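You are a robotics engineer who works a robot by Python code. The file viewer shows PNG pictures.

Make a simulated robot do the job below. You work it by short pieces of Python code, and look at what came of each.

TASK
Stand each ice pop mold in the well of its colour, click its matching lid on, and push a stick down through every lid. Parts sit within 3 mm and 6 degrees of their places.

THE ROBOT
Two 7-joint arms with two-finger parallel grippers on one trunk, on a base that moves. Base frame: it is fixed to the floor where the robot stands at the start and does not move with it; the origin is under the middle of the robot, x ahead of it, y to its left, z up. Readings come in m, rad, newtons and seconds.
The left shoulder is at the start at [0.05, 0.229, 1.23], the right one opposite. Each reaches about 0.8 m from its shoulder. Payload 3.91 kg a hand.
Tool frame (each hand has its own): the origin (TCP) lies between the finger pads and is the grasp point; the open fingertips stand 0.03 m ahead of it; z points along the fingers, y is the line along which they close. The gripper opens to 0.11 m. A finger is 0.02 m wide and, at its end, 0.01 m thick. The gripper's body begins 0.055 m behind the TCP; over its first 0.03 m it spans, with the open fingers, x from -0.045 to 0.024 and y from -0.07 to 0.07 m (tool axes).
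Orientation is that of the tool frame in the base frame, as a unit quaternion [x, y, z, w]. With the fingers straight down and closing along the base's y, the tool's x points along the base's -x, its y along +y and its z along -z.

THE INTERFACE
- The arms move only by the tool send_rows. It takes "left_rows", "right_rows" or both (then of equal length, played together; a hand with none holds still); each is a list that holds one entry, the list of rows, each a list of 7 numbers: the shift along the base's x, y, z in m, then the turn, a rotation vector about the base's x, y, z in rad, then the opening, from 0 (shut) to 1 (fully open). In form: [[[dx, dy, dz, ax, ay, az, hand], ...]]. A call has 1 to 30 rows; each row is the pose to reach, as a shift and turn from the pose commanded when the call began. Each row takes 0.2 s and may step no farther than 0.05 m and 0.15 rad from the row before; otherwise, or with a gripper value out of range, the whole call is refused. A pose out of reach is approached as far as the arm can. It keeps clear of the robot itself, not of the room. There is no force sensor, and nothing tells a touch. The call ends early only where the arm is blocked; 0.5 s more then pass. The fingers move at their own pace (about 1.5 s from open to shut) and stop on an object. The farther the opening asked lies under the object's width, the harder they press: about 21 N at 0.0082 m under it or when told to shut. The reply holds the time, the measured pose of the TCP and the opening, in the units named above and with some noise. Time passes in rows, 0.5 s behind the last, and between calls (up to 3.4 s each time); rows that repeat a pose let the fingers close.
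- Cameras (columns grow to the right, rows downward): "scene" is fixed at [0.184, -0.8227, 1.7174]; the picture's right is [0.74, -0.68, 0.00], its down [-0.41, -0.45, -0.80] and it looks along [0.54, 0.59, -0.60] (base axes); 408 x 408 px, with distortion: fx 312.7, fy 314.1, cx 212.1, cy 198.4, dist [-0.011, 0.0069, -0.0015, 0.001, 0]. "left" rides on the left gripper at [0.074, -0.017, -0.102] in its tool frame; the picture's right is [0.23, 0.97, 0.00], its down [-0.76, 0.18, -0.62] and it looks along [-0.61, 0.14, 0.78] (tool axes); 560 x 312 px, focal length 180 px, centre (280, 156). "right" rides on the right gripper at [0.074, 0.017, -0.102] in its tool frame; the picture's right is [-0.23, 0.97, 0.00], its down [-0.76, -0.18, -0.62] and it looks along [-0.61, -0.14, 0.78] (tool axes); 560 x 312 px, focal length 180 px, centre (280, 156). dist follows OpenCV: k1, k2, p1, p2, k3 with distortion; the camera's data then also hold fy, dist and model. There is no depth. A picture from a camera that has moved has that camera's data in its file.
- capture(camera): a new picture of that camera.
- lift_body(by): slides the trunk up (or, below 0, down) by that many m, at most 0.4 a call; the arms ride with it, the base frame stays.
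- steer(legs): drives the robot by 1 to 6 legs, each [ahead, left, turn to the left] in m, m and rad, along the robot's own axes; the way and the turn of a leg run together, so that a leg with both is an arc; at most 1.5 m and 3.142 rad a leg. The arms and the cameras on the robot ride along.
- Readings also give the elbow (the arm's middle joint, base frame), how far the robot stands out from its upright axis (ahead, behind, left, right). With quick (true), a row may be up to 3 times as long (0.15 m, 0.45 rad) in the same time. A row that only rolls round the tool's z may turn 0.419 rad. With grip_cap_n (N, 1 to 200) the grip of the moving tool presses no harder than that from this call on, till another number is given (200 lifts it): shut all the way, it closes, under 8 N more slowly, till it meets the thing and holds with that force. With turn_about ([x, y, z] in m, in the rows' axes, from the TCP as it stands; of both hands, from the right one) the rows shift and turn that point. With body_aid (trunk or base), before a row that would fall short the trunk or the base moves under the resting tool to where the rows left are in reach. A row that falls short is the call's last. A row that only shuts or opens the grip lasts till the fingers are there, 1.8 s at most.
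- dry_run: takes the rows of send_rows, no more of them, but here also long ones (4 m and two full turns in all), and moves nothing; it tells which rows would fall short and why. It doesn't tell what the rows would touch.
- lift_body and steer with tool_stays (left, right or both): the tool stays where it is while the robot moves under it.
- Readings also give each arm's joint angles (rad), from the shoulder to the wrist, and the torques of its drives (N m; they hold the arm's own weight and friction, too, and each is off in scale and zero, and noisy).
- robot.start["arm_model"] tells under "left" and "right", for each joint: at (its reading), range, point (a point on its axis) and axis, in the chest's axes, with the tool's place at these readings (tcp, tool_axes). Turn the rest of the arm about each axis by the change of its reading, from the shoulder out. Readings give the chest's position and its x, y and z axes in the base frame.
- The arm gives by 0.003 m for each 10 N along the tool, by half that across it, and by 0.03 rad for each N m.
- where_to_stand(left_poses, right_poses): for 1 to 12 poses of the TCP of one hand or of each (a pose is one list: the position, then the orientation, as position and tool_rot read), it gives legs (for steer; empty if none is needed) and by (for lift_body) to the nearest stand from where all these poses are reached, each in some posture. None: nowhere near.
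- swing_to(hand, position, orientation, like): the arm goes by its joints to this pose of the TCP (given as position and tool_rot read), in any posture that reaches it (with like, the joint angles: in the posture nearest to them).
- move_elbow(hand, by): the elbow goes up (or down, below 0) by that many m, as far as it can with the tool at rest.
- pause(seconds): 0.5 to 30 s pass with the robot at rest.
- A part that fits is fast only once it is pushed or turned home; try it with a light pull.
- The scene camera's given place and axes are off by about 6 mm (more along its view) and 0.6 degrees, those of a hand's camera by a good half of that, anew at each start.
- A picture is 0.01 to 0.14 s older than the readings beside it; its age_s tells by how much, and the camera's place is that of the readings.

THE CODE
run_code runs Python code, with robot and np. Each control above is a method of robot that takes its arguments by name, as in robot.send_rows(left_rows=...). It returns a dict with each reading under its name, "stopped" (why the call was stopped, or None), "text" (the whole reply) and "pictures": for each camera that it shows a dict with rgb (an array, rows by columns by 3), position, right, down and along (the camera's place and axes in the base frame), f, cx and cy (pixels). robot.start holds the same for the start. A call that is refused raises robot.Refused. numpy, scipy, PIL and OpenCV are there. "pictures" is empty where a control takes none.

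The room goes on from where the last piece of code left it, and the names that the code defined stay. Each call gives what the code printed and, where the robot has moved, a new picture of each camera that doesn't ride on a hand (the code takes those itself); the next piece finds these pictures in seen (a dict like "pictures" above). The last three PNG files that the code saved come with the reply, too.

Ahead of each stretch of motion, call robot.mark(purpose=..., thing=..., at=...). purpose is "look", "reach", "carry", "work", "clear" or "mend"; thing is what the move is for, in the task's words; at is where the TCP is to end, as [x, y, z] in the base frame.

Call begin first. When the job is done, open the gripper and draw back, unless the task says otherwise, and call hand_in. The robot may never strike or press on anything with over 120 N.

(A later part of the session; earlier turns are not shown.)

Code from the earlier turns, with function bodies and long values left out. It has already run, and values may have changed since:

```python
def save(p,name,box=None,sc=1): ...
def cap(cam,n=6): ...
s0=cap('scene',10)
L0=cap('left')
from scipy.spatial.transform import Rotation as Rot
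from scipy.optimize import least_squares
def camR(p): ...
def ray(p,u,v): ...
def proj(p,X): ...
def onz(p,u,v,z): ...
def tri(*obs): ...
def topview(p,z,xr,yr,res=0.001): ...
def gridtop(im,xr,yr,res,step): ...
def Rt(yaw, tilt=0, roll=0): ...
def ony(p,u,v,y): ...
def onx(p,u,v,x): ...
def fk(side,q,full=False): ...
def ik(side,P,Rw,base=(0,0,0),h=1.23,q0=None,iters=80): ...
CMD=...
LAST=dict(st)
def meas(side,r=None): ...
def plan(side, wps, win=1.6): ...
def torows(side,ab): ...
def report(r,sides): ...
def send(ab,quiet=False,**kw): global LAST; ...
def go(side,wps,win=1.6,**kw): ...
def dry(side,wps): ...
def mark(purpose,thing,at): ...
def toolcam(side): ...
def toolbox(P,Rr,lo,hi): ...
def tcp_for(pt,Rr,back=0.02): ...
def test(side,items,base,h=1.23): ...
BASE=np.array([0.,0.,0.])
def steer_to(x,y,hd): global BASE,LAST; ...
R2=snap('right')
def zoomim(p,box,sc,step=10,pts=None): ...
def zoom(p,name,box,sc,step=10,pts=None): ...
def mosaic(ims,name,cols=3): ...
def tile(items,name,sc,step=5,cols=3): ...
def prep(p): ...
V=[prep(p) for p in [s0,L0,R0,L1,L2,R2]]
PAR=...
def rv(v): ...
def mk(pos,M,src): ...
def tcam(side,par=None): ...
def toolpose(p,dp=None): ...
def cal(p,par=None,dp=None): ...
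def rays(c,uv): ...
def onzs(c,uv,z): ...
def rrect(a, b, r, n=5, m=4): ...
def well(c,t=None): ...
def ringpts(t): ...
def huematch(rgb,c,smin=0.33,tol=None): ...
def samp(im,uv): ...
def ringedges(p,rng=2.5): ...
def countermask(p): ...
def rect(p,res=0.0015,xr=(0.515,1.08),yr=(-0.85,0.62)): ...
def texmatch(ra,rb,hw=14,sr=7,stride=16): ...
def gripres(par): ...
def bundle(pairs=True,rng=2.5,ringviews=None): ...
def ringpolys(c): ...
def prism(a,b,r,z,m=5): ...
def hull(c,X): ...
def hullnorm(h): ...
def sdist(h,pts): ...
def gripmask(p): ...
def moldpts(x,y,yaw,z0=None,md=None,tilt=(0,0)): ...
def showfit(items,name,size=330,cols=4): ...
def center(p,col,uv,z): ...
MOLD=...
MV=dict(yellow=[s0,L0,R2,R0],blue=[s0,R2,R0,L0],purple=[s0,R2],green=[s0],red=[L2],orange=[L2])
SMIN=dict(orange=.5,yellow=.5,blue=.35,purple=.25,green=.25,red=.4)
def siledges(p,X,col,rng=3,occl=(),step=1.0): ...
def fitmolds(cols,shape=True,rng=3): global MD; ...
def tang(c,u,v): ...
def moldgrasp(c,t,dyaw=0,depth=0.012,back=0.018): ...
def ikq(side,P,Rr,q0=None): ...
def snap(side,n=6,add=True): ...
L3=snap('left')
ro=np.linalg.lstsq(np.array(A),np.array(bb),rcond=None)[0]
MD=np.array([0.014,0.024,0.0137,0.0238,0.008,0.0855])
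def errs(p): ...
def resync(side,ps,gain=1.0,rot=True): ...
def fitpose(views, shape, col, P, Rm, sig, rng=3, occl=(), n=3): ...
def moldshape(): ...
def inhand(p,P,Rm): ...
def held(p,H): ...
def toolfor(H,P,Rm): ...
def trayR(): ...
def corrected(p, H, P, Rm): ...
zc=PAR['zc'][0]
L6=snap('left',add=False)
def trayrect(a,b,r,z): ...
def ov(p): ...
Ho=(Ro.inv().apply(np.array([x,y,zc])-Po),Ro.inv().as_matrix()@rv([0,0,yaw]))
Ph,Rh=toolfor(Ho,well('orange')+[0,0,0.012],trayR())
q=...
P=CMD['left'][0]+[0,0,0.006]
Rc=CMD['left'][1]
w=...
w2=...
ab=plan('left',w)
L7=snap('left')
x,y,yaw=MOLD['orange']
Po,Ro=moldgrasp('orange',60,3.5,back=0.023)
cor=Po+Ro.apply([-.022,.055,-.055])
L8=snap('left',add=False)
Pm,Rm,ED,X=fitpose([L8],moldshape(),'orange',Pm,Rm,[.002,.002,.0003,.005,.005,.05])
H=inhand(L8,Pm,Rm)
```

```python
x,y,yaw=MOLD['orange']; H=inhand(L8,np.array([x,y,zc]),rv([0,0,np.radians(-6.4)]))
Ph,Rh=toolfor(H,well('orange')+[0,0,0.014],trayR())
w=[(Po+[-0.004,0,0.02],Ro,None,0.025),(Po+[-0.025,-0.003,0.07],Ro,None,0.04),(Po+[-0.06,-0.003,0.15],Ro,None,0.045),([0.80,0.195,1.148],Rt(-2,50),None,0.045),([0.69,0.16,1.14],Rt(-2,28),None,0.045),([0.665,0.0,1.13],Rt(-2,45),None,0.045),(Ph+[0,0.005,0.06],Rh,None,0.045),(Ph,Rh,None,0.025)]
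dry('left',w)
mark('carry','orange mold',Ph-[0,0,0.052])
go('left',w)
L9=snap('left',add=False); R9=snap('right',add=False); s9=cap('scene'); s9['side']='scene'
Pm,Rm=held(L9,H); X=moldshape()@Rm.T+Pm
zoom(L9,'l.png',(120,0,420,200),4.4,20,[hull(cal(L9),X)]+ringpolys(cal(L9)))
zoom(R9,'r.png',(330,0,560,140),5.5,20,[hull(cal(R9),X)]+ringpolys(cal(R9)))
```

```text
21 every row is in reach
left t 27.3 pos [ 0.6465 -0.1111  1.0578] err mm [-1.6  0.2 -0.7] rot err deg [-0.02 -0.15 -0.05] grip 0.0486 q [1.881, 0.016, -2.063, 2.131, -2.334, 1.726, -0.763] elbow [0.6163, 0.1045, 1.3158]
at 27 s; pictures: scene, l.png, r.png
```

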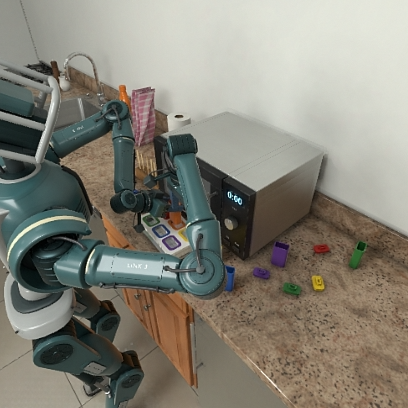

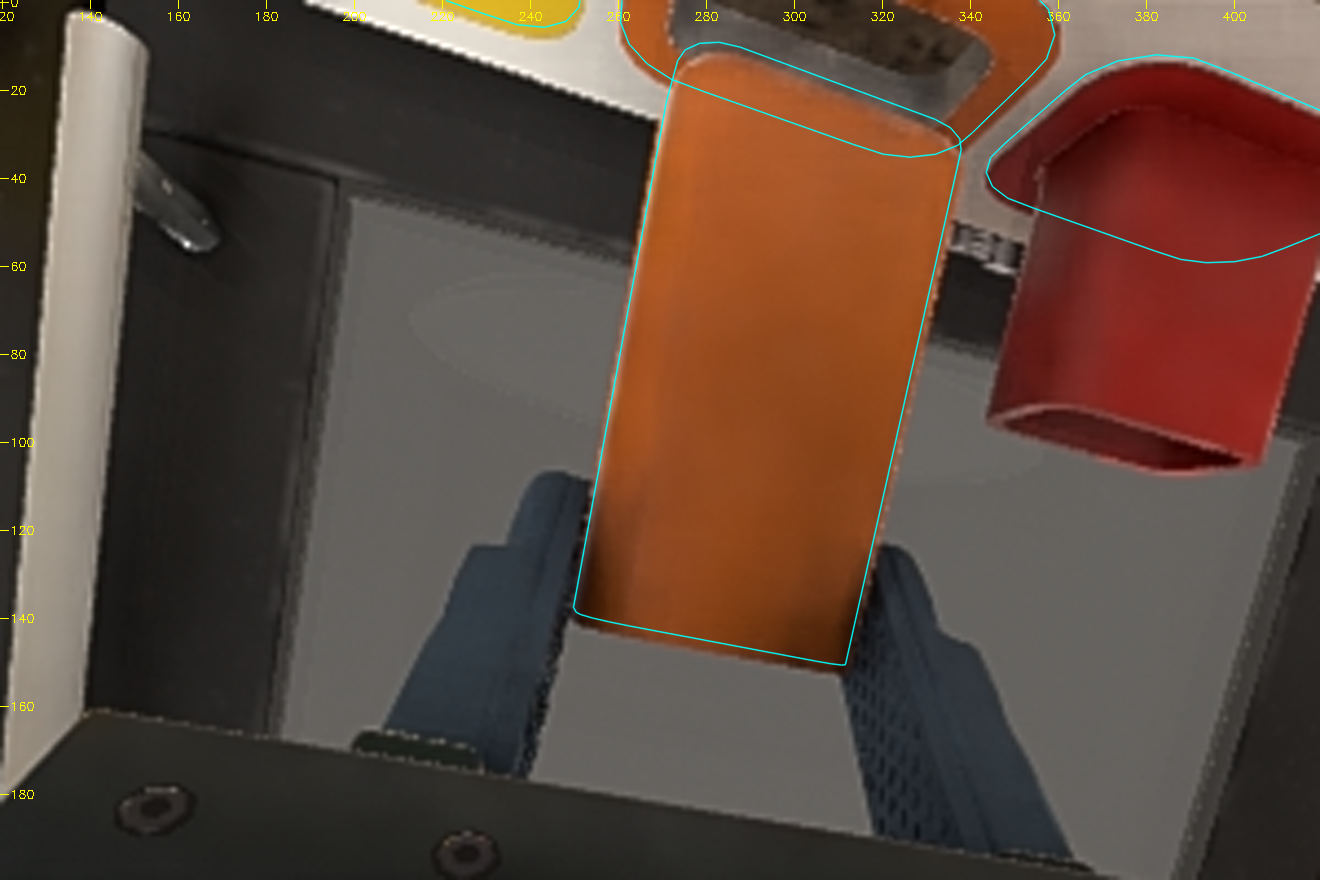

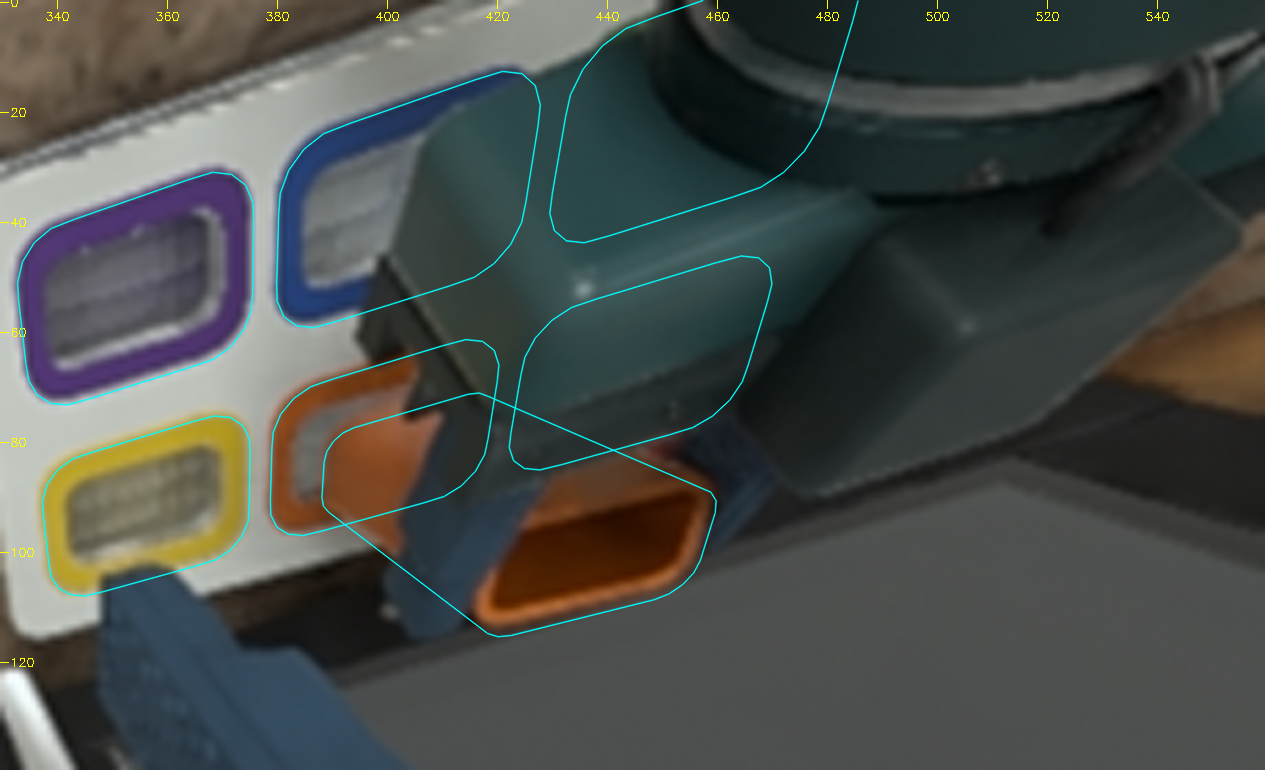

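```python
def localize(p):
    X=ringpts(PAR['tray'])[0]
    for it in range(2):
        e=ringedges(p,3 if it==0 else 2)
        if len(e)<5: print('  no rings'); return
        def f(dp): return np.r_[dp/np.r_[[.0007]*3,[.001]*3],((proj(cal(p,None,dp),X[e[:,0].astype(int)])-e[:,1:3])*e[:,3:5]).sum(1)/0.5]
        r=least_squares(f,p['dp'],loss='soft_l1',x_scale=.001); p['dp']=r.x
    print('  localize n',len(e),'dp',np.round(p['dp']*1000,2),'rms px',round(float(np.sqrt(np.mean(r.fun[6:]**2)))*.5,2))
localize(L9);localize(R9)
SMIN['orange']=0.45
Pm,Rm=held(L9,H)
occ=[trayrect(.0001,.0001,0,0.9)]
Pm2,Rm2,ED,X=fitpose([L9,R9],moldshape(),'orange',Pm,Rm,[.002,.002,.002,.005,.01,.04],rng=3)
print((Pm2-well('orange'))*1000,np.degrees(Rot.from_matrix(Rm2@trayR().T).as_rotvec()))
showfit([(L9,[X],ED[0]),(R9,[X],ED[1]),(s9,[X],None)],'t.png',600,2)
```

```text
localize n 26 dp [ 0.72 -0.7  -2.01  0.79  0.01 -0.73] rms px 0.29
  localize n 97 dp [ 0.73  0.17  0.58  0.2  -0.36 -0.02] rms px 0.18
  fit d(mm) [-0.73  0.3   1.91] deg [-0.01 -1.3  -1.45] n [290, 110] med px 0.31
[ 0.2766  0.6498 13.5048] [-0.1513 -1.3821 -1.5709]
at 27 s; pictures: t.png
```

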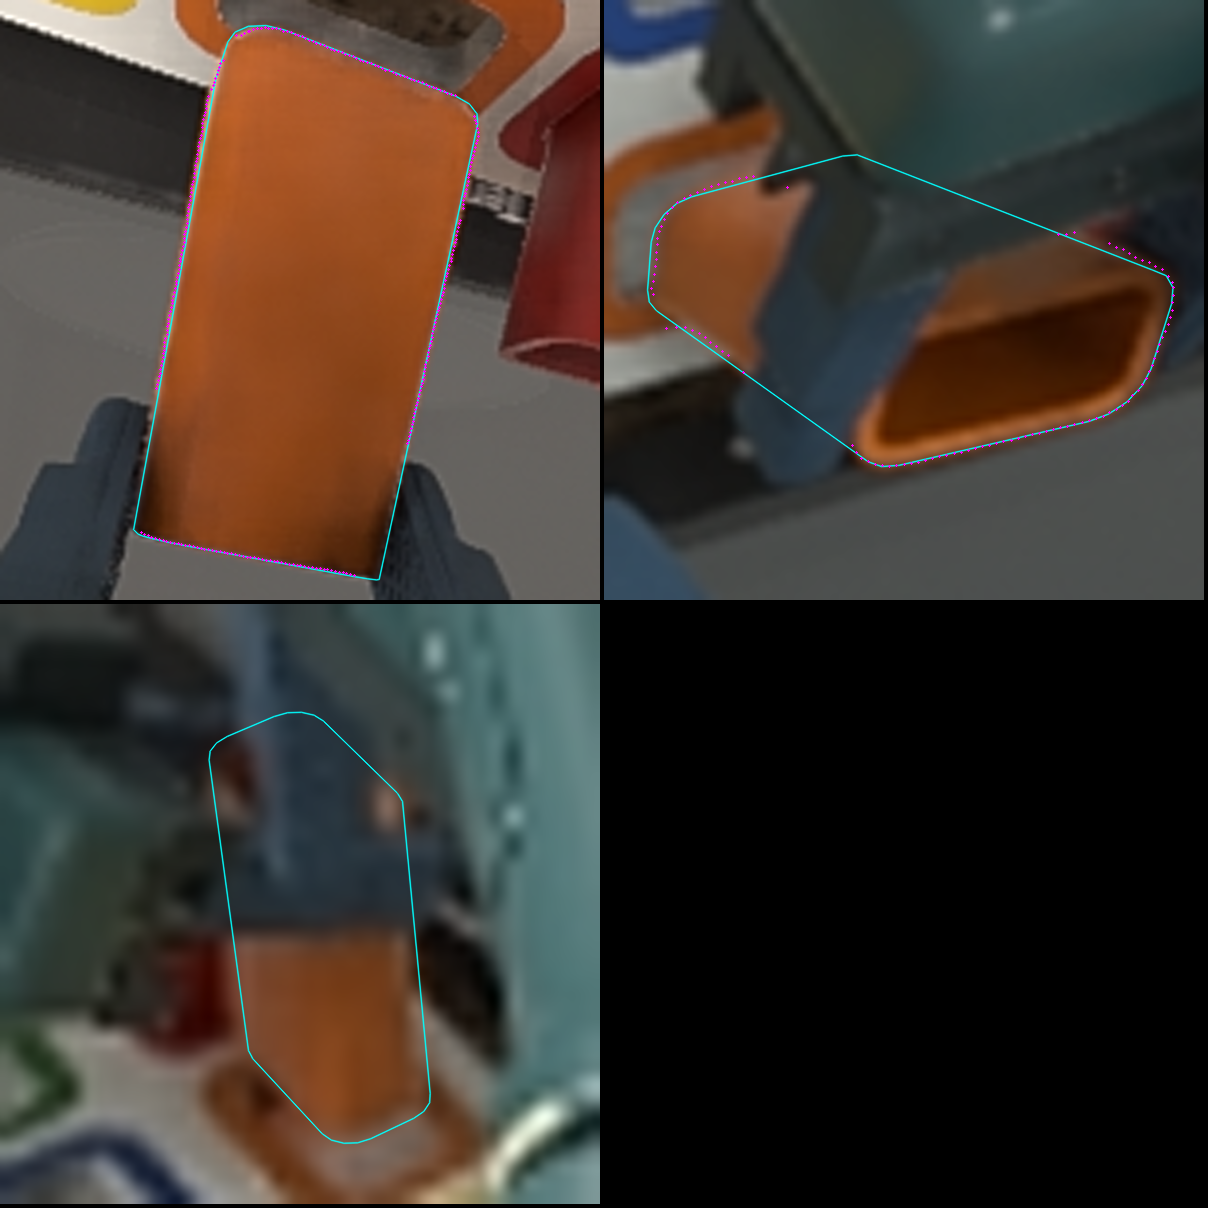

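```python
Rm3=rv([0,np.radians(0.6),0])@Rm2; Pm3=Pm2+[-0.0006,0,0]
H=inhand(L9,Pm3,Rm3); W=well('orange')
P1,R1=corrected(L9,H,W+[0,0,0.004],trayR()); P2=P1-[0,0,0.004+0.039]
print(P1-CMD['left'][0],P2)
go('left',[(P1,R1,None,0.008),(P1-[0,0,0.012],R1,None,0.008),(P2,R1,None,0.015)],win=1.0)
L10=snap('left',add=False); R10=snap('right',add=False); localize(R10)
Pm,Rm=held(L10,H); X=moldshape()@Rm.T+Pm; print(Pm)
zoom(L10,'l.png',(120,0,460,200),4,20,[hull(cal(L10),X)]+ringpolys(cal(L10)))
zoom(R10,'r.png',(330,0,560,140),5.5,20,[hull(cal(R10),X)]+ringpolys(cal(R10)))
```

```text
[ 0.0015 -0.0014 -0.0093] [ 0.6496 -0.1127  1.0063]
left t 28.9 pos [ 0.6494 -0.1122  1.0063] err mm [-0.2  0.5  0. ] rot err deg [ 0.1  -0.42 -0.27] grip 0.0486 q [1.772, -0.049, -2.162, 2.049, -2.402, 1.719, -0.691] elbow [0.6182, 0.0888, 1.2813]
  localize n 51 dp [ 0.74  0.15  0.51  0.19 -0.31 -0.07] rms px 0.17
[ 0.6677 -0.111   0.9231]
at 29 s; pictures: scene, l.png, r.png
```

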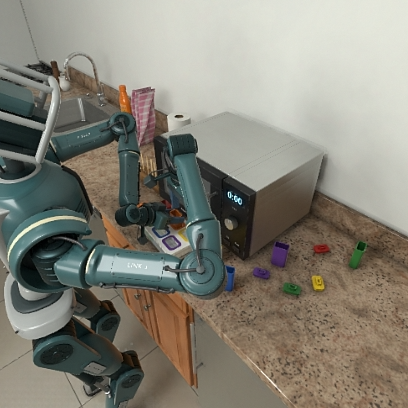

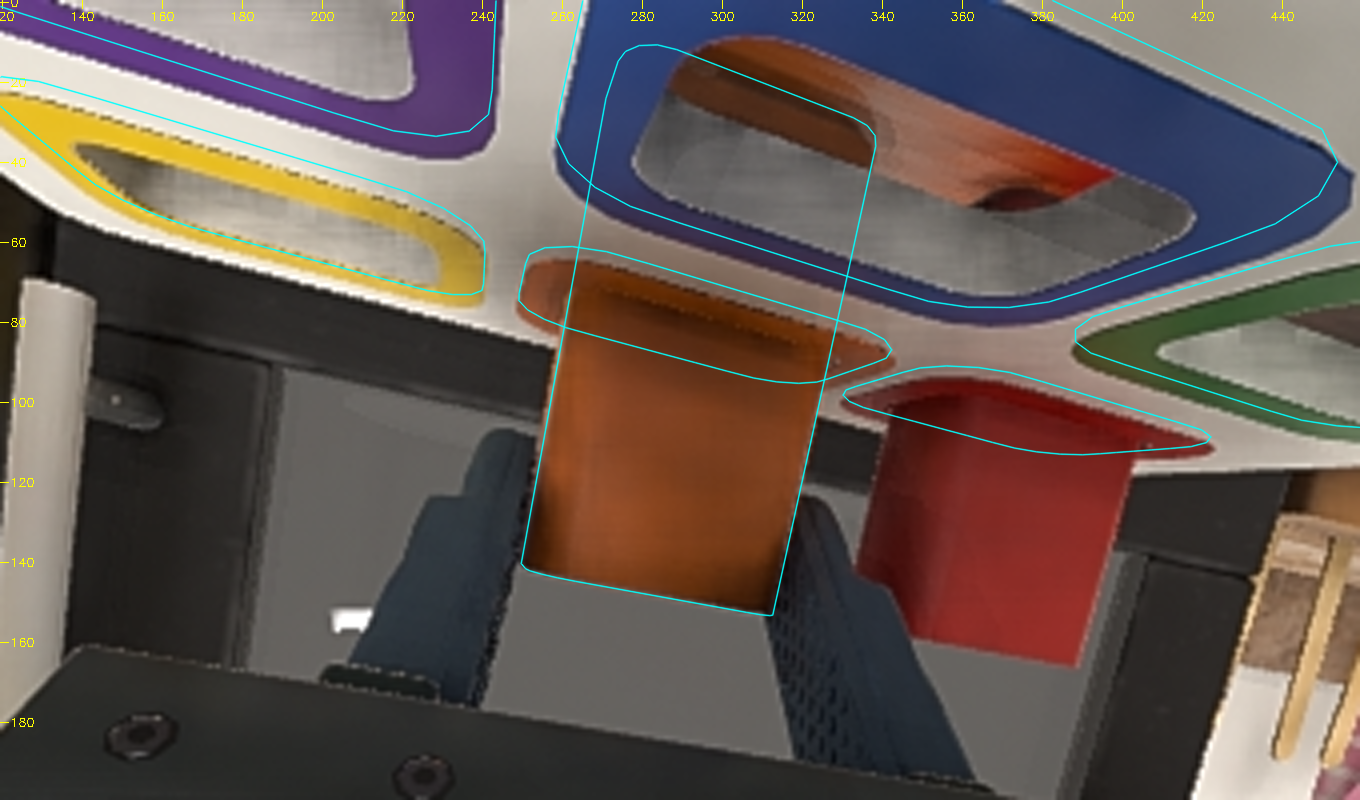

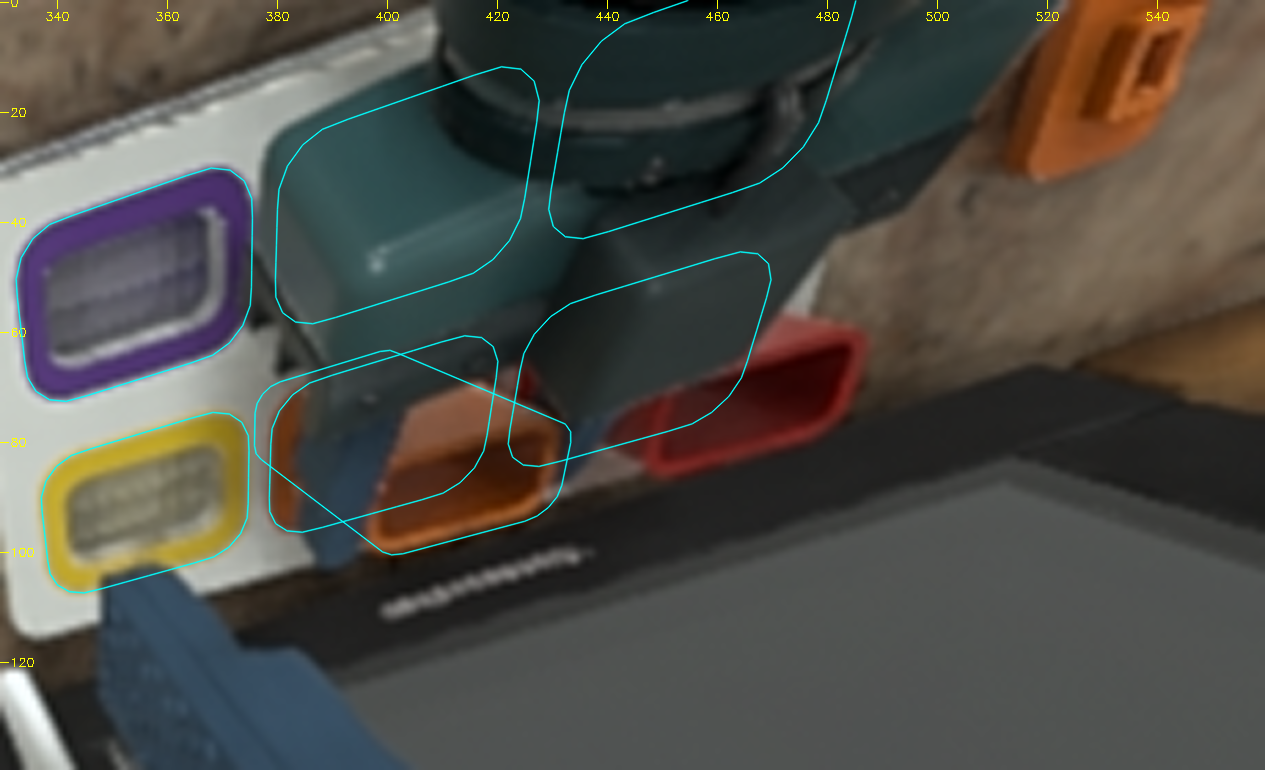

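```python
L10['dp'][2]=-0.002; localize(L10)
V.append(L9);V.append(L10);V.append(L6)
b=bundle('new'); b=bundle(False)
for p in V: print(p['side'],np.round(p['dp']*1000,1),len(p['ring']))
c=cal(L10)
def ontrayx(c,u,v,xt):
    o,d=ray(c,u,v); n=trayR()[:,0]; return o+d*((np.array([*PAR['tray'][:2],0])-o)@n+xt)/(d@n)
print('orange top',ontrayx(c,282,147.5,0.033-0.014),'red top',ontrayx(c,370,163,0.033-0.014))
zoom(L10,'l.png',(120,0,460,200),4,20,ringpolys(cal(L10)))
```

```text
localize n 88 dp [ 1.3  -0.65 -2.49  1.09  0.73  0.12] rms px 0.56
left [-4.1 -1.8  0.8  3.7  1.2 -2.9] +- [0.3 0.2 0.6 0.6 1.  0.8]
right [ 1.7  0.7 -2.1  1.9 -5.8 -2.4] +- [0.3 0.2 0.6 0.8 1.4 1. ]
scene [-0.4 -4.3  4.7 -3.6 -3.3  0.8] +- [3.2 2.2 3.1 2.5 3.8 1.5]
zc [909.9] +- [0.6]
tray [ 633.6 -108.1  960.2  -90.3   65.7   71.7   24.8   32.8   13.6] +- [0.4 0.3 0.6 1.  0.1 0.1 0.1 0.1 0.2]
gf [ 22.4 -64.2  25.3  46.2  21.6  55.7 -74.2   9.8  28.1] +- [0.5 0.7 0.3 0.4 0.5 0.6 0.6 0.2 0.7]
left [-4.  -1.8  0.8  3.7  1.  -2.8] +- [0.3 0.2 0.6 0.6 1.  0.8]
right [ 1.7  0.7 -2.1  1.9 -5.8 -2.4] +- [0.3 0.2 0.6 0.8 1.4 1. ]
scene [-0.5 -4.3  4.7 -3.7 -3.4  0.8] +- [3.2 2.2 3.1 2.5 3.8 1.5]
zc [909.9] +- [0.6]
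tray [ 633.6 -108.1  960.2  -90.3   65.7   71.7   24.7   32.8   13.7] +- [0.4 0.3 0.6 1.  0.1 0.1 0.1 0.1 0.2]
gf [ 22.4 -64.2  25.3  46.2  21.6  55.7 -74.2   9.8  28.1] +- [0.5 0.7 0.3 0.4 0.5 0.6 0.6 0.2 0.7]
scene [0. 0. 0. 0. 0. 0.] 127
left [ 0.1  0.7  0.6 -0.  -0.2  0.5] 90
right [ 0.9  0.5  0.2 -0.2 -0.6 -0.2] 135
left [-0.  -0.4  0.5 -0.3 -0.3 -0.5] 167
left [-0.3 -0.  -0.2 -0.1  0.2  0.2] 0
right [-1.   0.6  0.   0.3  0.4  0.3] 202
left [ 0.  -0.  -0.  -0.  -0.  -0.1] 0
left [-0.7 -0.5  0.1  0.2  0.1 -0.2] 113
left [0. 0. 0. 0. 0. 0.] 0
left [ 0.2 -0.1 -0.5  0.3  0.1 -0.3] 26
left [ 0.5  0.  -0.9  0.6  0.4  0.1] 88
left [ 0.2 -0.8  0.1 -0.2  0.   0.9] 127
orange top [ 0.6523 -0.1128  1.0069] red top [ 0.6589 -0.039   1.0067]
at 29 s; pictures: l.png
```

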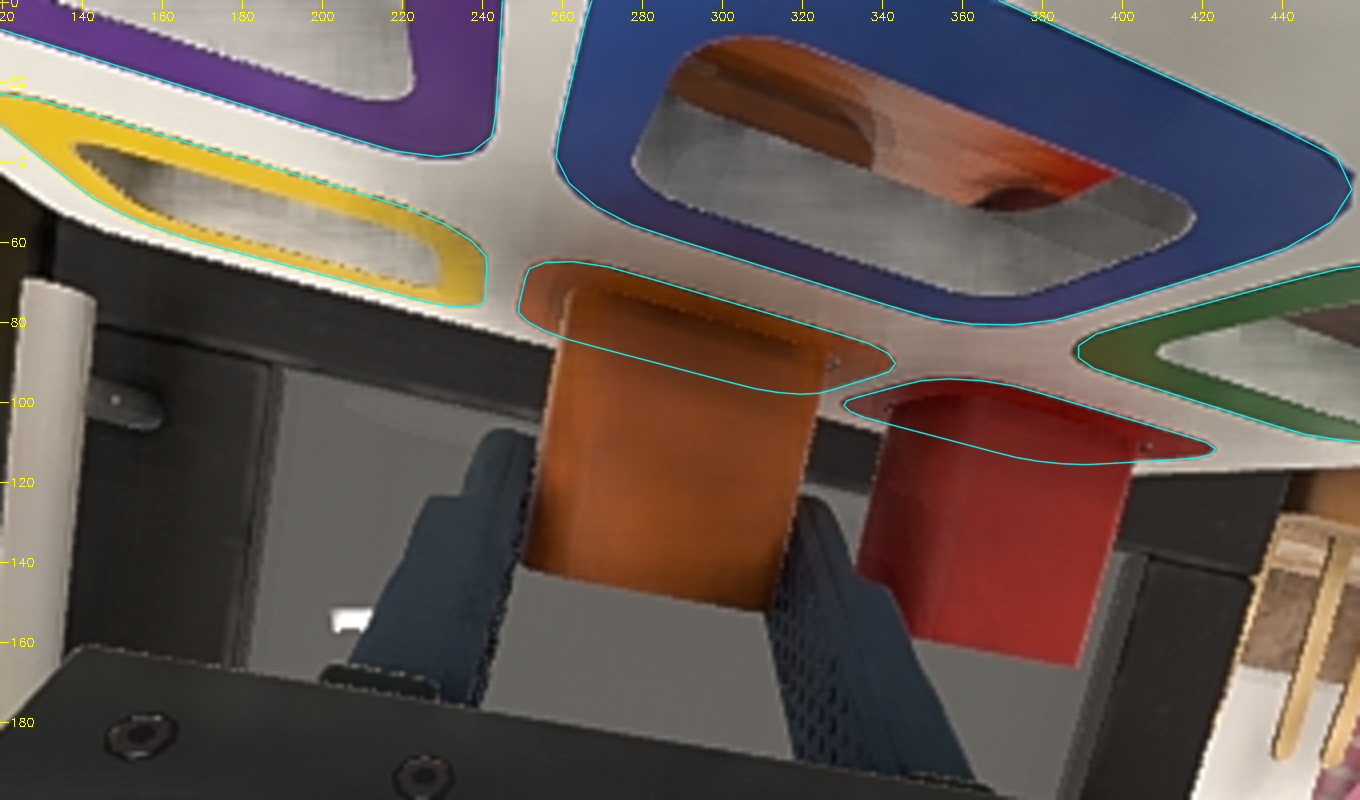

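```python
zc=PAR['zc'][0]; ZF=zc+0.012; MD[5]=0.085
def moldshape():
    a,b_,r=0.014,0.024,0.008
    return np.vstack([prism(a,b_,r,0.085),prism(a,b_,r,0.002),prism(a-.001,b_-.001,r-.001,0)])
c=cal(L10)
for u,v in [(277.5,40),(418,53),(310,9),(370,73),(350,20),(320,60)]:
    print(np.round((onz(c,u,v,PAR['tray'][2])-well('blue'))@trayR()*1000,1))
for it in range(2): ED,m=fitmolds(['yellow','blue','purple','green'],False,2)
for c in MOLD: print(c,np.round(MOLD[c][:2],4),np.degrees(MOLD[c][2]))
print('knob',tri((cal(s0),230,223.5),(cal(R2),299,176),(cal(L0),22,191)))
Py,Ry=moldgrasp('yellow',25); q=ikq('right',Py,Ry)
Rw=Rt(-5.2,25); q=ikq('right',tcp_for(well('yellow')+[0,0,.035],Rw),Rw,q)
for c,dy in [('blue',0),('blue',-90),('purple',0),('purple',-90)]:
    P_,R_=moldgrasp(c,20,dy); print(c,dy); ikq('right',P_,R_,q)
for c in ['blue','purple']:
  for yw in [-5,-95]:
    Rw=Rt(yw,20); print(c,yw); ikq('right',tcp_for(well(c)+[0,0,.035],Rw),Rw,q)
def body(p): return Rot.from_euler('z',BASE[2]).apply(p)+[BASE[0],BASE[1],0]
P=CMD['left'][0]; Rc=CMD['left'][1]
PL=body([0.36,0.33,1.15]); RL=Rt(np.degrees(BASE[2])+10,5)
wl=[(P+[-0.01,0,0.06],Rc,0.57,0.03),([0.63,0.03,1.12],Rt(0,30),None,0.045),(PL,RL,None,0.045)]
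wr=[(Py+[-0.03,0,0.10],Ry,0.62,0.03),(Py+[-0.008,0,0.05],Ry,0.62,0.025)]
dry('left',wl);dry('right',wr)
```

```text
[  9.6 -25.    0. ]
[-13.5  21.8   0. ]
[-13.9 -20.2   0. ]
[11.6 22.6  0. ]
[-15.9  -7.9   0. ]
[14.9 -3.   0. ]
yellow [ 0.6761 -0.3081] -11.412710537264534
blue [ 0.6313 -0.4062] 31.024949980741873
purple [ 0.8304 -0.4551] 25.403293711329027
green [ 1.0201 -0.6293] -77.7981969524057
red [0.8983 0.2025] -20.720291307088193
orange [1.0456 0.2031] -4.855752513089238
knob (array([ 0.7248, -0.3233,  1.0673]), array([0.0029, 0.004 , 0.0061]))
   ik 0.0 [ 1.2   0.85 -1.34  2.06 -2.21  1.49 -1.93] [ 0.415 -0.534  1.155]
   ik 0.0 [ 1.24  0.51 -1.38  2.07 -2.25  1.66 -1.76] [ 0.487 -0.46   1.143]
blue 0
   ik 0.0162 [ 2.2   1.09 -2.53  2.04 -1.58  0.77 -2.96] [ 0.335 -0.571  1.307]
blue -90
   ik 0.0 [ 1.13  0.97 -1.21  2.03 -2.14  1.76 -1.33] [ 0.38  -0.554  1.154]
purple 0
   ik 0.0737 [ 1.73  0.75 -2.04  1.37 -1.57  0.86 -2.96] [ 0.448 -0.519  1.26 ]
purple -90
   ik 0.0001 [ 1.34  0.45 -1.24  0.91 -2.21  1.55 -1.77] [ 0.505 -0.447  1.17 ]
blue -5
   ik 0.0 [ 1.22  0.26 -1.4   2.09 -2.19  1.83 -1.54] [ 0.52  -0.393  1.129]
blue -95
   ik 0.0001 [ 1.42  0.04 -1.54  1.66 -1.73  1.96 -0.04] [ 0.551 -0.329  1.183]
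purple -5
   ik 0.0001 [ 1.21  0.52 -1.37  2.24 -2.16  1.77 -1.63] [ 0.483 -0.463  1.135]
purple -95
   ik 0.0 [ 1.41  0.27 -1.53  1.85 -1.75  1.96 -0.08] [ 0.532 -0.397  1.182]
12 every row is in reach
8 every row is in reach
at 29 s; pictures: scene
```

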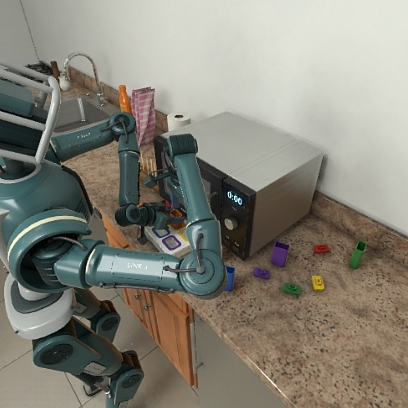

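```python
mark('clear','orange mold',PL)
send({'left':[(P,Rc,0.57)]},quiet=True)
al=plan('left',wl); ar=plan('right',wr)
send({'left':al[:4]},quiet=True) if False else None
mark('reach','yellow mold',Py)
send({'left':al,'right':[tuple(CMD['right'])]*(len(al)-len(ar))+ar})
R11=snap('right'); b=bundle('new')
MV['yellow']=[R11,R2]; MV['blue']=[R11,R2,s0]
for it in range(3): ED,m=fitmolds(['yellow','blue'],False,2)
for c in ['yellow','blue']: print(c,np.round(MOLD[c][:2],4),np.degrees(MOLD[c][2]))
print(errs(R11))
zoom(R11,'r.png',(0,0,560,312),2.4,20,[hull(cal(R11),moldpts(*MOLD[c])) for c in ['yellow','blue']]+ringpolys(cal(R11)))
```

```text
left t 32.3 pos [0.6454 0.2151 1.1482] err mm [-0.1 -0.8 -1.8] rot err deg [-0.23  0.07 -0.31] grip 0.0627 q [2.136, 1.346, -1.808, 2.142, -1.365, 1.716, -2.175] elbow [0.452, 0.4481, 1.2747]
right t 32.3 pos [ 0.6604 -0.307   1.0504] err mm [-0.3 -0.4  1.2] rot err deg [ 0.11  0.27 -0.09] grip 0.0679 q [1.435, 0.883, -1.442, 2.117, -2.046, 1.501, -1.881] elbow [0.4171, -0.5437, 1.2046]
left [-3.9 -2.   0.8  3.7  1.  -3. ] +- [0.3 0.2 0.6 0.6 1.  0.7]
right [ 1.9  0.9 -2.1  2.5 -6.5 -2.4] +- [0.3 0.2 0.6 0.7 1.2 0.9]
scene [-0.1 -5.   5.8 -4.  -2.6  1.1] +- [2.5 2.1 2.9 2.3 3.  1.4]
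zc [909.7] +- [0.6]
tray [ 633.6 -108.3  960.   -90.1   65.7   71.7   24.8   32.8   13.7] +- [0.4 0.2 0.5 0.9 0.1 0.1 0.1 0.1 0.2]
gf [ 22.1 -63.8  25.6  46.6  21.3  56.2 -73.9   9.8  28.5] +- [0.5 0.7 0.3 0.5 0.6 0.6 0.6 0.2 0.7]
yellow [ 0.6765 -0.3083] -11.290129165985777
blue [ 0.6319 -0.4074] 30.750239988348167
(array([-0.0012,  0.    ,  0.0006]), array([ 0.0014,  0.0041, -0.002 ]))
at 32 s; pictures: scene, r.png
```

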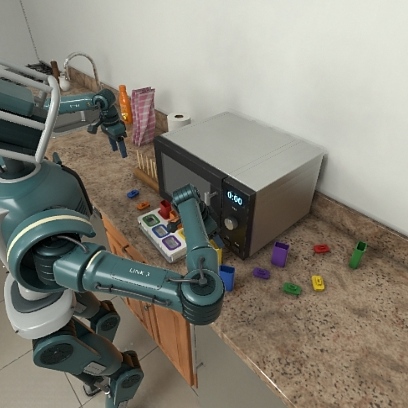

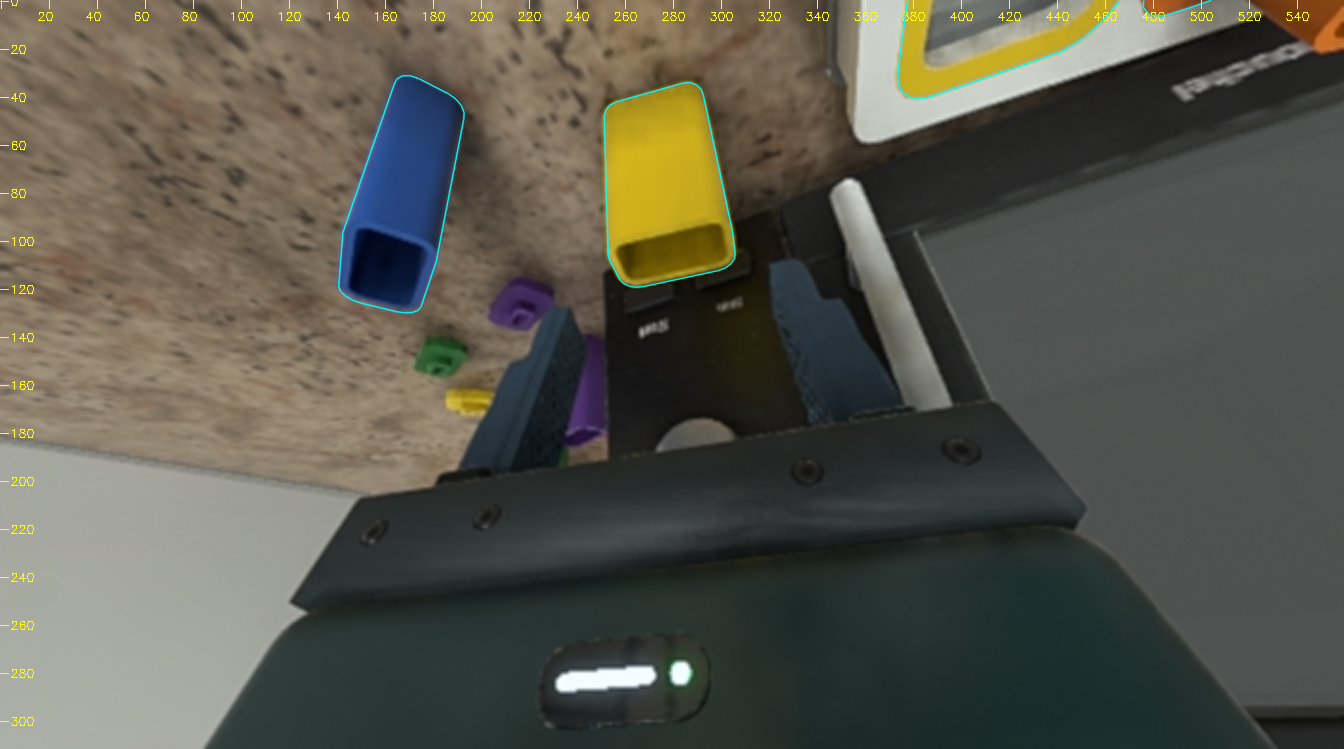

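```python
def grabmold(side,col,t,dyaw,pv,op):
    global H
    P,Rr=moldgrasp(col,t,dyaw); e,r_=errs(pv); P=P-e*0.7
    go(side,[(P,Rr,op,0.02)],quiet=True)
    send({side:[(P,Rr,0.0)]})
    p=snap(side,add=False); x,y,yaw=MOLD[col]
    Pm,Rm,ED,X=fitpose([p],moldshape(),col,np.array([x,y,zc]),rv([0,0,yaw]),[.0015,.0015,.0003,.003,.003,.05])
    H=inhand(p,Pm,Rm); print('in hand',H[0]); return p,X
pg,X=grabmold('right','yellow',25,0,R11,0.58)
assert 0.044<LAST['right_grip_width']<0.051
Ph,Rh=toolfor(H,well('yellow')+[0,0,0.012],trayR()); P=CMD['right'][0]
w=[(P+[-0.004,0,0.02],None,None,0.025),(P+[-0.035,0.005,0.08],Rh,None,0.04),(Ph+[-0.022,-0.02,0.016],Rh,None,0.04),(Ph,Rh,None,0.02)]
mark('carry','yellow mold',Ph-[0,0,0.05])
go('right',w)
def hoverfit(side,col,name='r.png',add=True):
    global H
    p=snap(side,add=add); localize(p); Pm,Rm=held(p,H)
    Pm2,Rm2,ED,X=fitpose([p],moldshape(),col,Pm,Rm,[.001,.001,.0005,.003,.006,.02])
    print('bottom - well',np.round((Pm2-well(col))@trayR()*1000,1),np.round(np.degrees(Rot.from_matrix(Rm2@trayR().T).as_rotvec()),1))
    zoom(p,name,(130,0,430,200),4.4,20,[hull(cal(p),moldshape()@Rm.T+Pm)]+ringpolys(cal(p))); return p,inhand(p,Pm2,Rm2)
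ph,H2=hoverfit('right','yellow')
```

```text
right t 35.3 pos [ 0.6709 -0.3063  0.9977] err mm [ 1.   0.5 -0.9] rot err deg [-0.    0.28 -0.24] grip 0.0475 q [1.339, 0.859, -1.503, 2.056, -2.166, 1.407, -1.874] elbow [0.4183, -0.5358, 1.1815]
  fit d(mm) [ 0.28  0.23 -0.67] deg [-0.01 -0.05  0.11] n [166] med px 0.1
in hand [ 0.0309 -0.0001  0.0827]
right t 37.5 pos [ 0.6528 -0.1823  1.0601] err mm [-0.6 -0.4  0. ] rot err deg [-0.37 -0.04 -0.21] grip 0.0475 q [1.478, 0.518, -1.473, 2.077, -2.047, 1.616, -1.688] elbow [0.4971, -0.4635, 1.2077]
  localize n 52 dp [-0.23 -0.25 -0.05 -0.1   0.15  0.14] rms px 0.19
  fit d(mm) [ 0.56 -0.13 -0.54] deg [-0.08 -0.19  0.28] n [177] med px 0.16
bottom - well [ 0.4 -1.  11. ] [-0.4 -0.3  0.1]
at 38 s; pictures: scene, r.png
```

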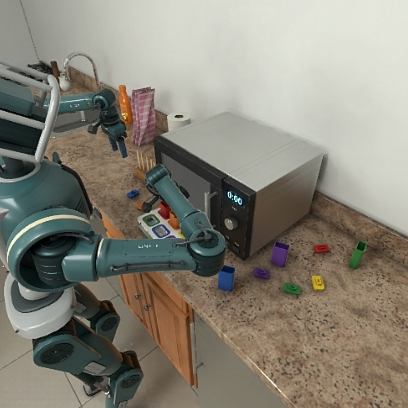

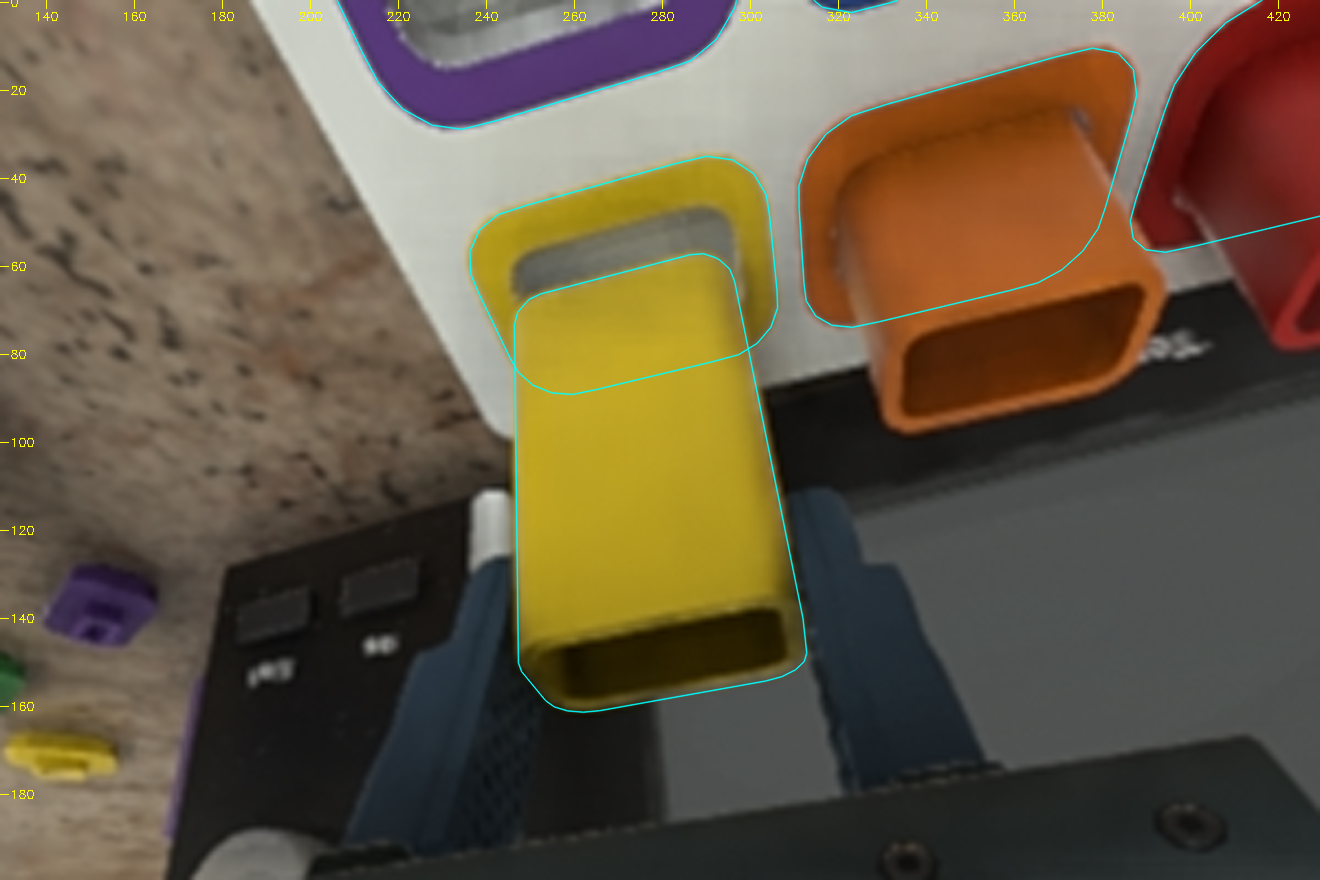

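```python
def insertmold(side,col,ph,H):
    W=well(col); Pm,Rm=held(ph,H); Rt_=trayR() if (Rm@trayR().T)[0,0]>0 else trayR()@rv([0,0,np.pi])
    P1,R1=corrected(ph,H,W+[0,0,0.004],Rt_); P2=P1-[0,0,0.004+0.0395]
    go(side,[(P1,R1,None,0.008),(P1-[0,0,0.012],R1,None,0.008),(P2,R1,None,0.015)],win=1.0)
    p=snap(side,add=False); localize(p); Pm,Rm=held(p,H); print('bottom - well',np.round((Pm-W)@trayR()*1000,1))
    zoom(p,'r.png',(130,0,430,200),4,20,[hull(cal(p),moldshape()@Rm.T+Pm)]+ringpolys(cal(p))); return p,(Pm-W)[2]
H=((H[0]+H2[0])/2,H[1])
p,dz=insertmold('right','yellow',ph,H)
```

```text
right t 39.1 pos [ 0.6538 -0.183   1.0104] err mm [ 0.3 -1.5  1.1] rot err deg [-0.   -0.26  0.23] grip 0.0475 q [1.389, 0.529, -1.548, 2.065, -2.169, 1.529, -1.677] elbow [0.4936, -0.4652, 1.1851]
  localize n 83 dp [-0.87  0.39 -0.23  0.37  0.12 -0.3 ] rms px 0.14
bottom - well [  0.5   0.6 -38. ]
at 39 s; pictures: scene, r.png
```

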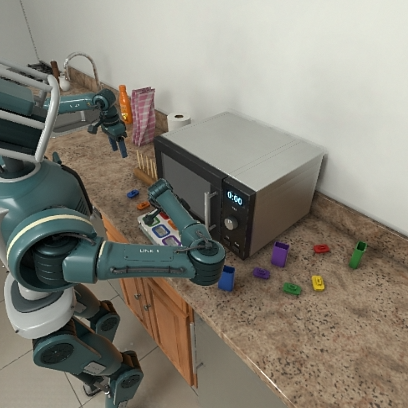

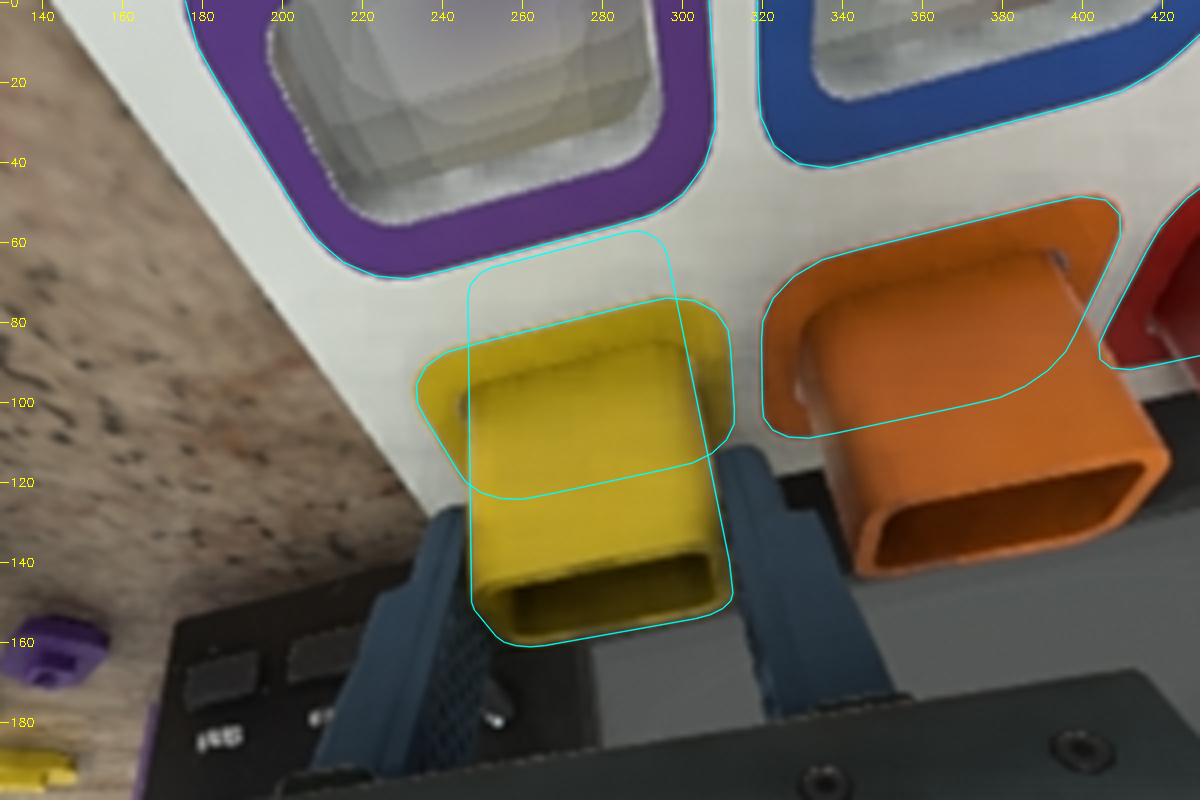

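```python
V.append(p)
P,Rc,_=CMD['right']
Pb,Rb=moldgrasp('blue',3,-90)
mark('clear','yellow mold',P+[0,0,0.055])
send({'right':[(P+[0,0,0.001],Rc,0.57)]},quiet=True)
w=[(P+[-0.006,0,0.05],Rc,0.57,0.03),([0.615,-0.26,1.085],Rt(-22,16),0.5,0.04),(Pb+[0,0,0.075],Rb,0.45,0.04),(Pb+[0,0,0.05],Rb,0.45,0.025)]
dry('right',w)
mark('reach','blue mold',Pb)
go('right',w)
R12=snap('right'); b=bundle('new')
MV['blue']=[R12,R11]
for it in range(3): ED,m=fitmolds(['blue'],False,2)
print(MOLD['blue'],errs(R12))
zoom(R12,'r.png',(0,0,560,312),2.4,20,[hull(cal(R12),moldpts(*MOLD[c])) for c in ['blue']])
```

```text
12 every row is in reach
right t 42.5 pos [ 0.6302 -0.4067  1.051 ] err mm [-1.2 -0.1  0.3] rot err deg [0.14 0.02 0.02] grip 0.0495 q [1.391, 1.026, -1.319, 1.869, -1.682, 1.695, -1.456] elbow [0.3786, -0.5652, 1.2044]
left [-3.8 -2.1  0.6  3.8  1.  -2.9] +- [0.3 0.2 0.5 0.6 1.  0.7]
right [ 2.1  1.  -2.3  2.5 -5.7 -2. ] +- [0.3 0.2 0.5 0.6 1.  0.8]
scene [-0.1 -5.7  5.6 -3.4 -2.5  1.2] +- [2.3 1.9 2.6 2.  2.7 1.3]
zc [909.8] +- [0.5]
tray [ 633.4 -108.3  960.2  -90.3   65.8   71.8   24.7   32.8   13.6] +- [0.4 0.2 0.5 0.8 0.1 0.1 0.1 0.1 0.1]
gf [ 22.  -63.9  25.7  46.9  21.2  56.5 -74.    9.8  28.7] +- [0.5 0.6 0.2 0.4 0.5 0.6 0.6 0.2 0.7]
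[np.float64(0.6311612267442013), np.float64(-0.40653936186247186), np.float64(0.5253912594796238)] (array([-0.0004,  0.0008, -0.0007]), array([0.0024, 0.0002, 0.0008]))
at 42 s; pictures: scene, r.png
```

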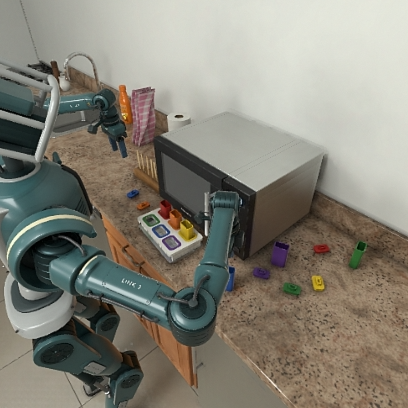

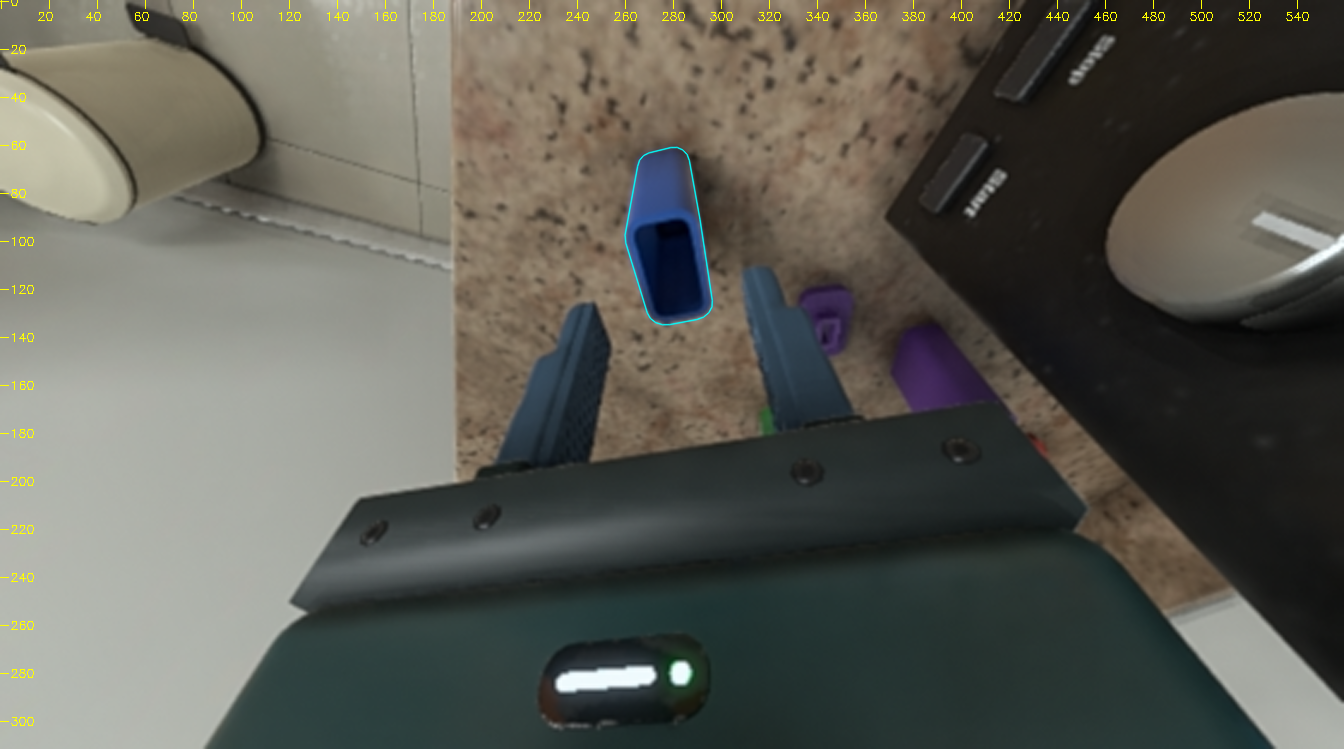

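```python
c=cal(R12); print('bin',[onz(c,u,v,0) for u,v in [(108,55),(95,25),(70,10),(55,3)]])
pg,X=grabmold('right','blue',3,-90,R12,0.4)
assert 0.024<LAST['right_grip_width']<0.031
Ph,Rh=toolfor(H,well('blue')+[0,0,0.012],trayR()); P=CMD['right'][0]
w=[(P+[-0.002,0,0.02],None,None,0.025),(P+[-0.025,0.02,0.085],Rt(-66,3),None,0.04),(Ph+[-0.003,-0.02,0.018],Rh,None,0.045),(Ph,Rh,None,0.02)]
dry('right',w)
mark('carry','blue mold',Ph-[0,0,0.05])
go('right',w)
ph,H2=hoverfit('right','blue')
```

```text
bin [array([-0.2305, -0.86  ,  0.    ]), array([-0.2533, -0.7227,  0.    ]), array([-0.349 , -0.6904,  0.    ]), array([-0.406 , -0.6811,  0.    ])]
right t 44.7 pos [ 0.631  -0.4053  1.002 ] err mm [0.  1.  0.7] rot err deg [ 0.09 -0.09 -0.  ] grip 0.027 q [1.3, 1.025, -1.36, 1.859, -1.763, 1.595, -1.447] elbow [0.3746, -0.5632, 1.1902]
  fit d(mm) [ 1.4  -0.23 -0.44] deg [-0.12  0.16  0.7 ] n [93] med px 0.18
in hand [ 0.0045 -0.0001  0.0919]
12 every row is in reach
right t 47.5 pos [ 0.6009 -0.1048  1.0651] err mm [0.6 0.5 0.9] rot err deg [-0.14  0.06 -0.24] grip 0.027 q [1.545, 0.239, -1.47, 1.847, -1.576, 1.723, -0.026] elbow [0.54, -0.3896, 1.2277]
  localize n 50 dp [-1.44  0.25 -0.19  0.01  0.14 -0.26] rms px 0.15
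  fit d(mm) [-0.39 -0.55 -0.43] deg [-0.04  0.17 -0.05] n [60] med px 0.07
bottom - well [-1.5 -0.  12. ] [-0.2  0.2 -0.3]
at 48 s; pictures: scene, r.png
```

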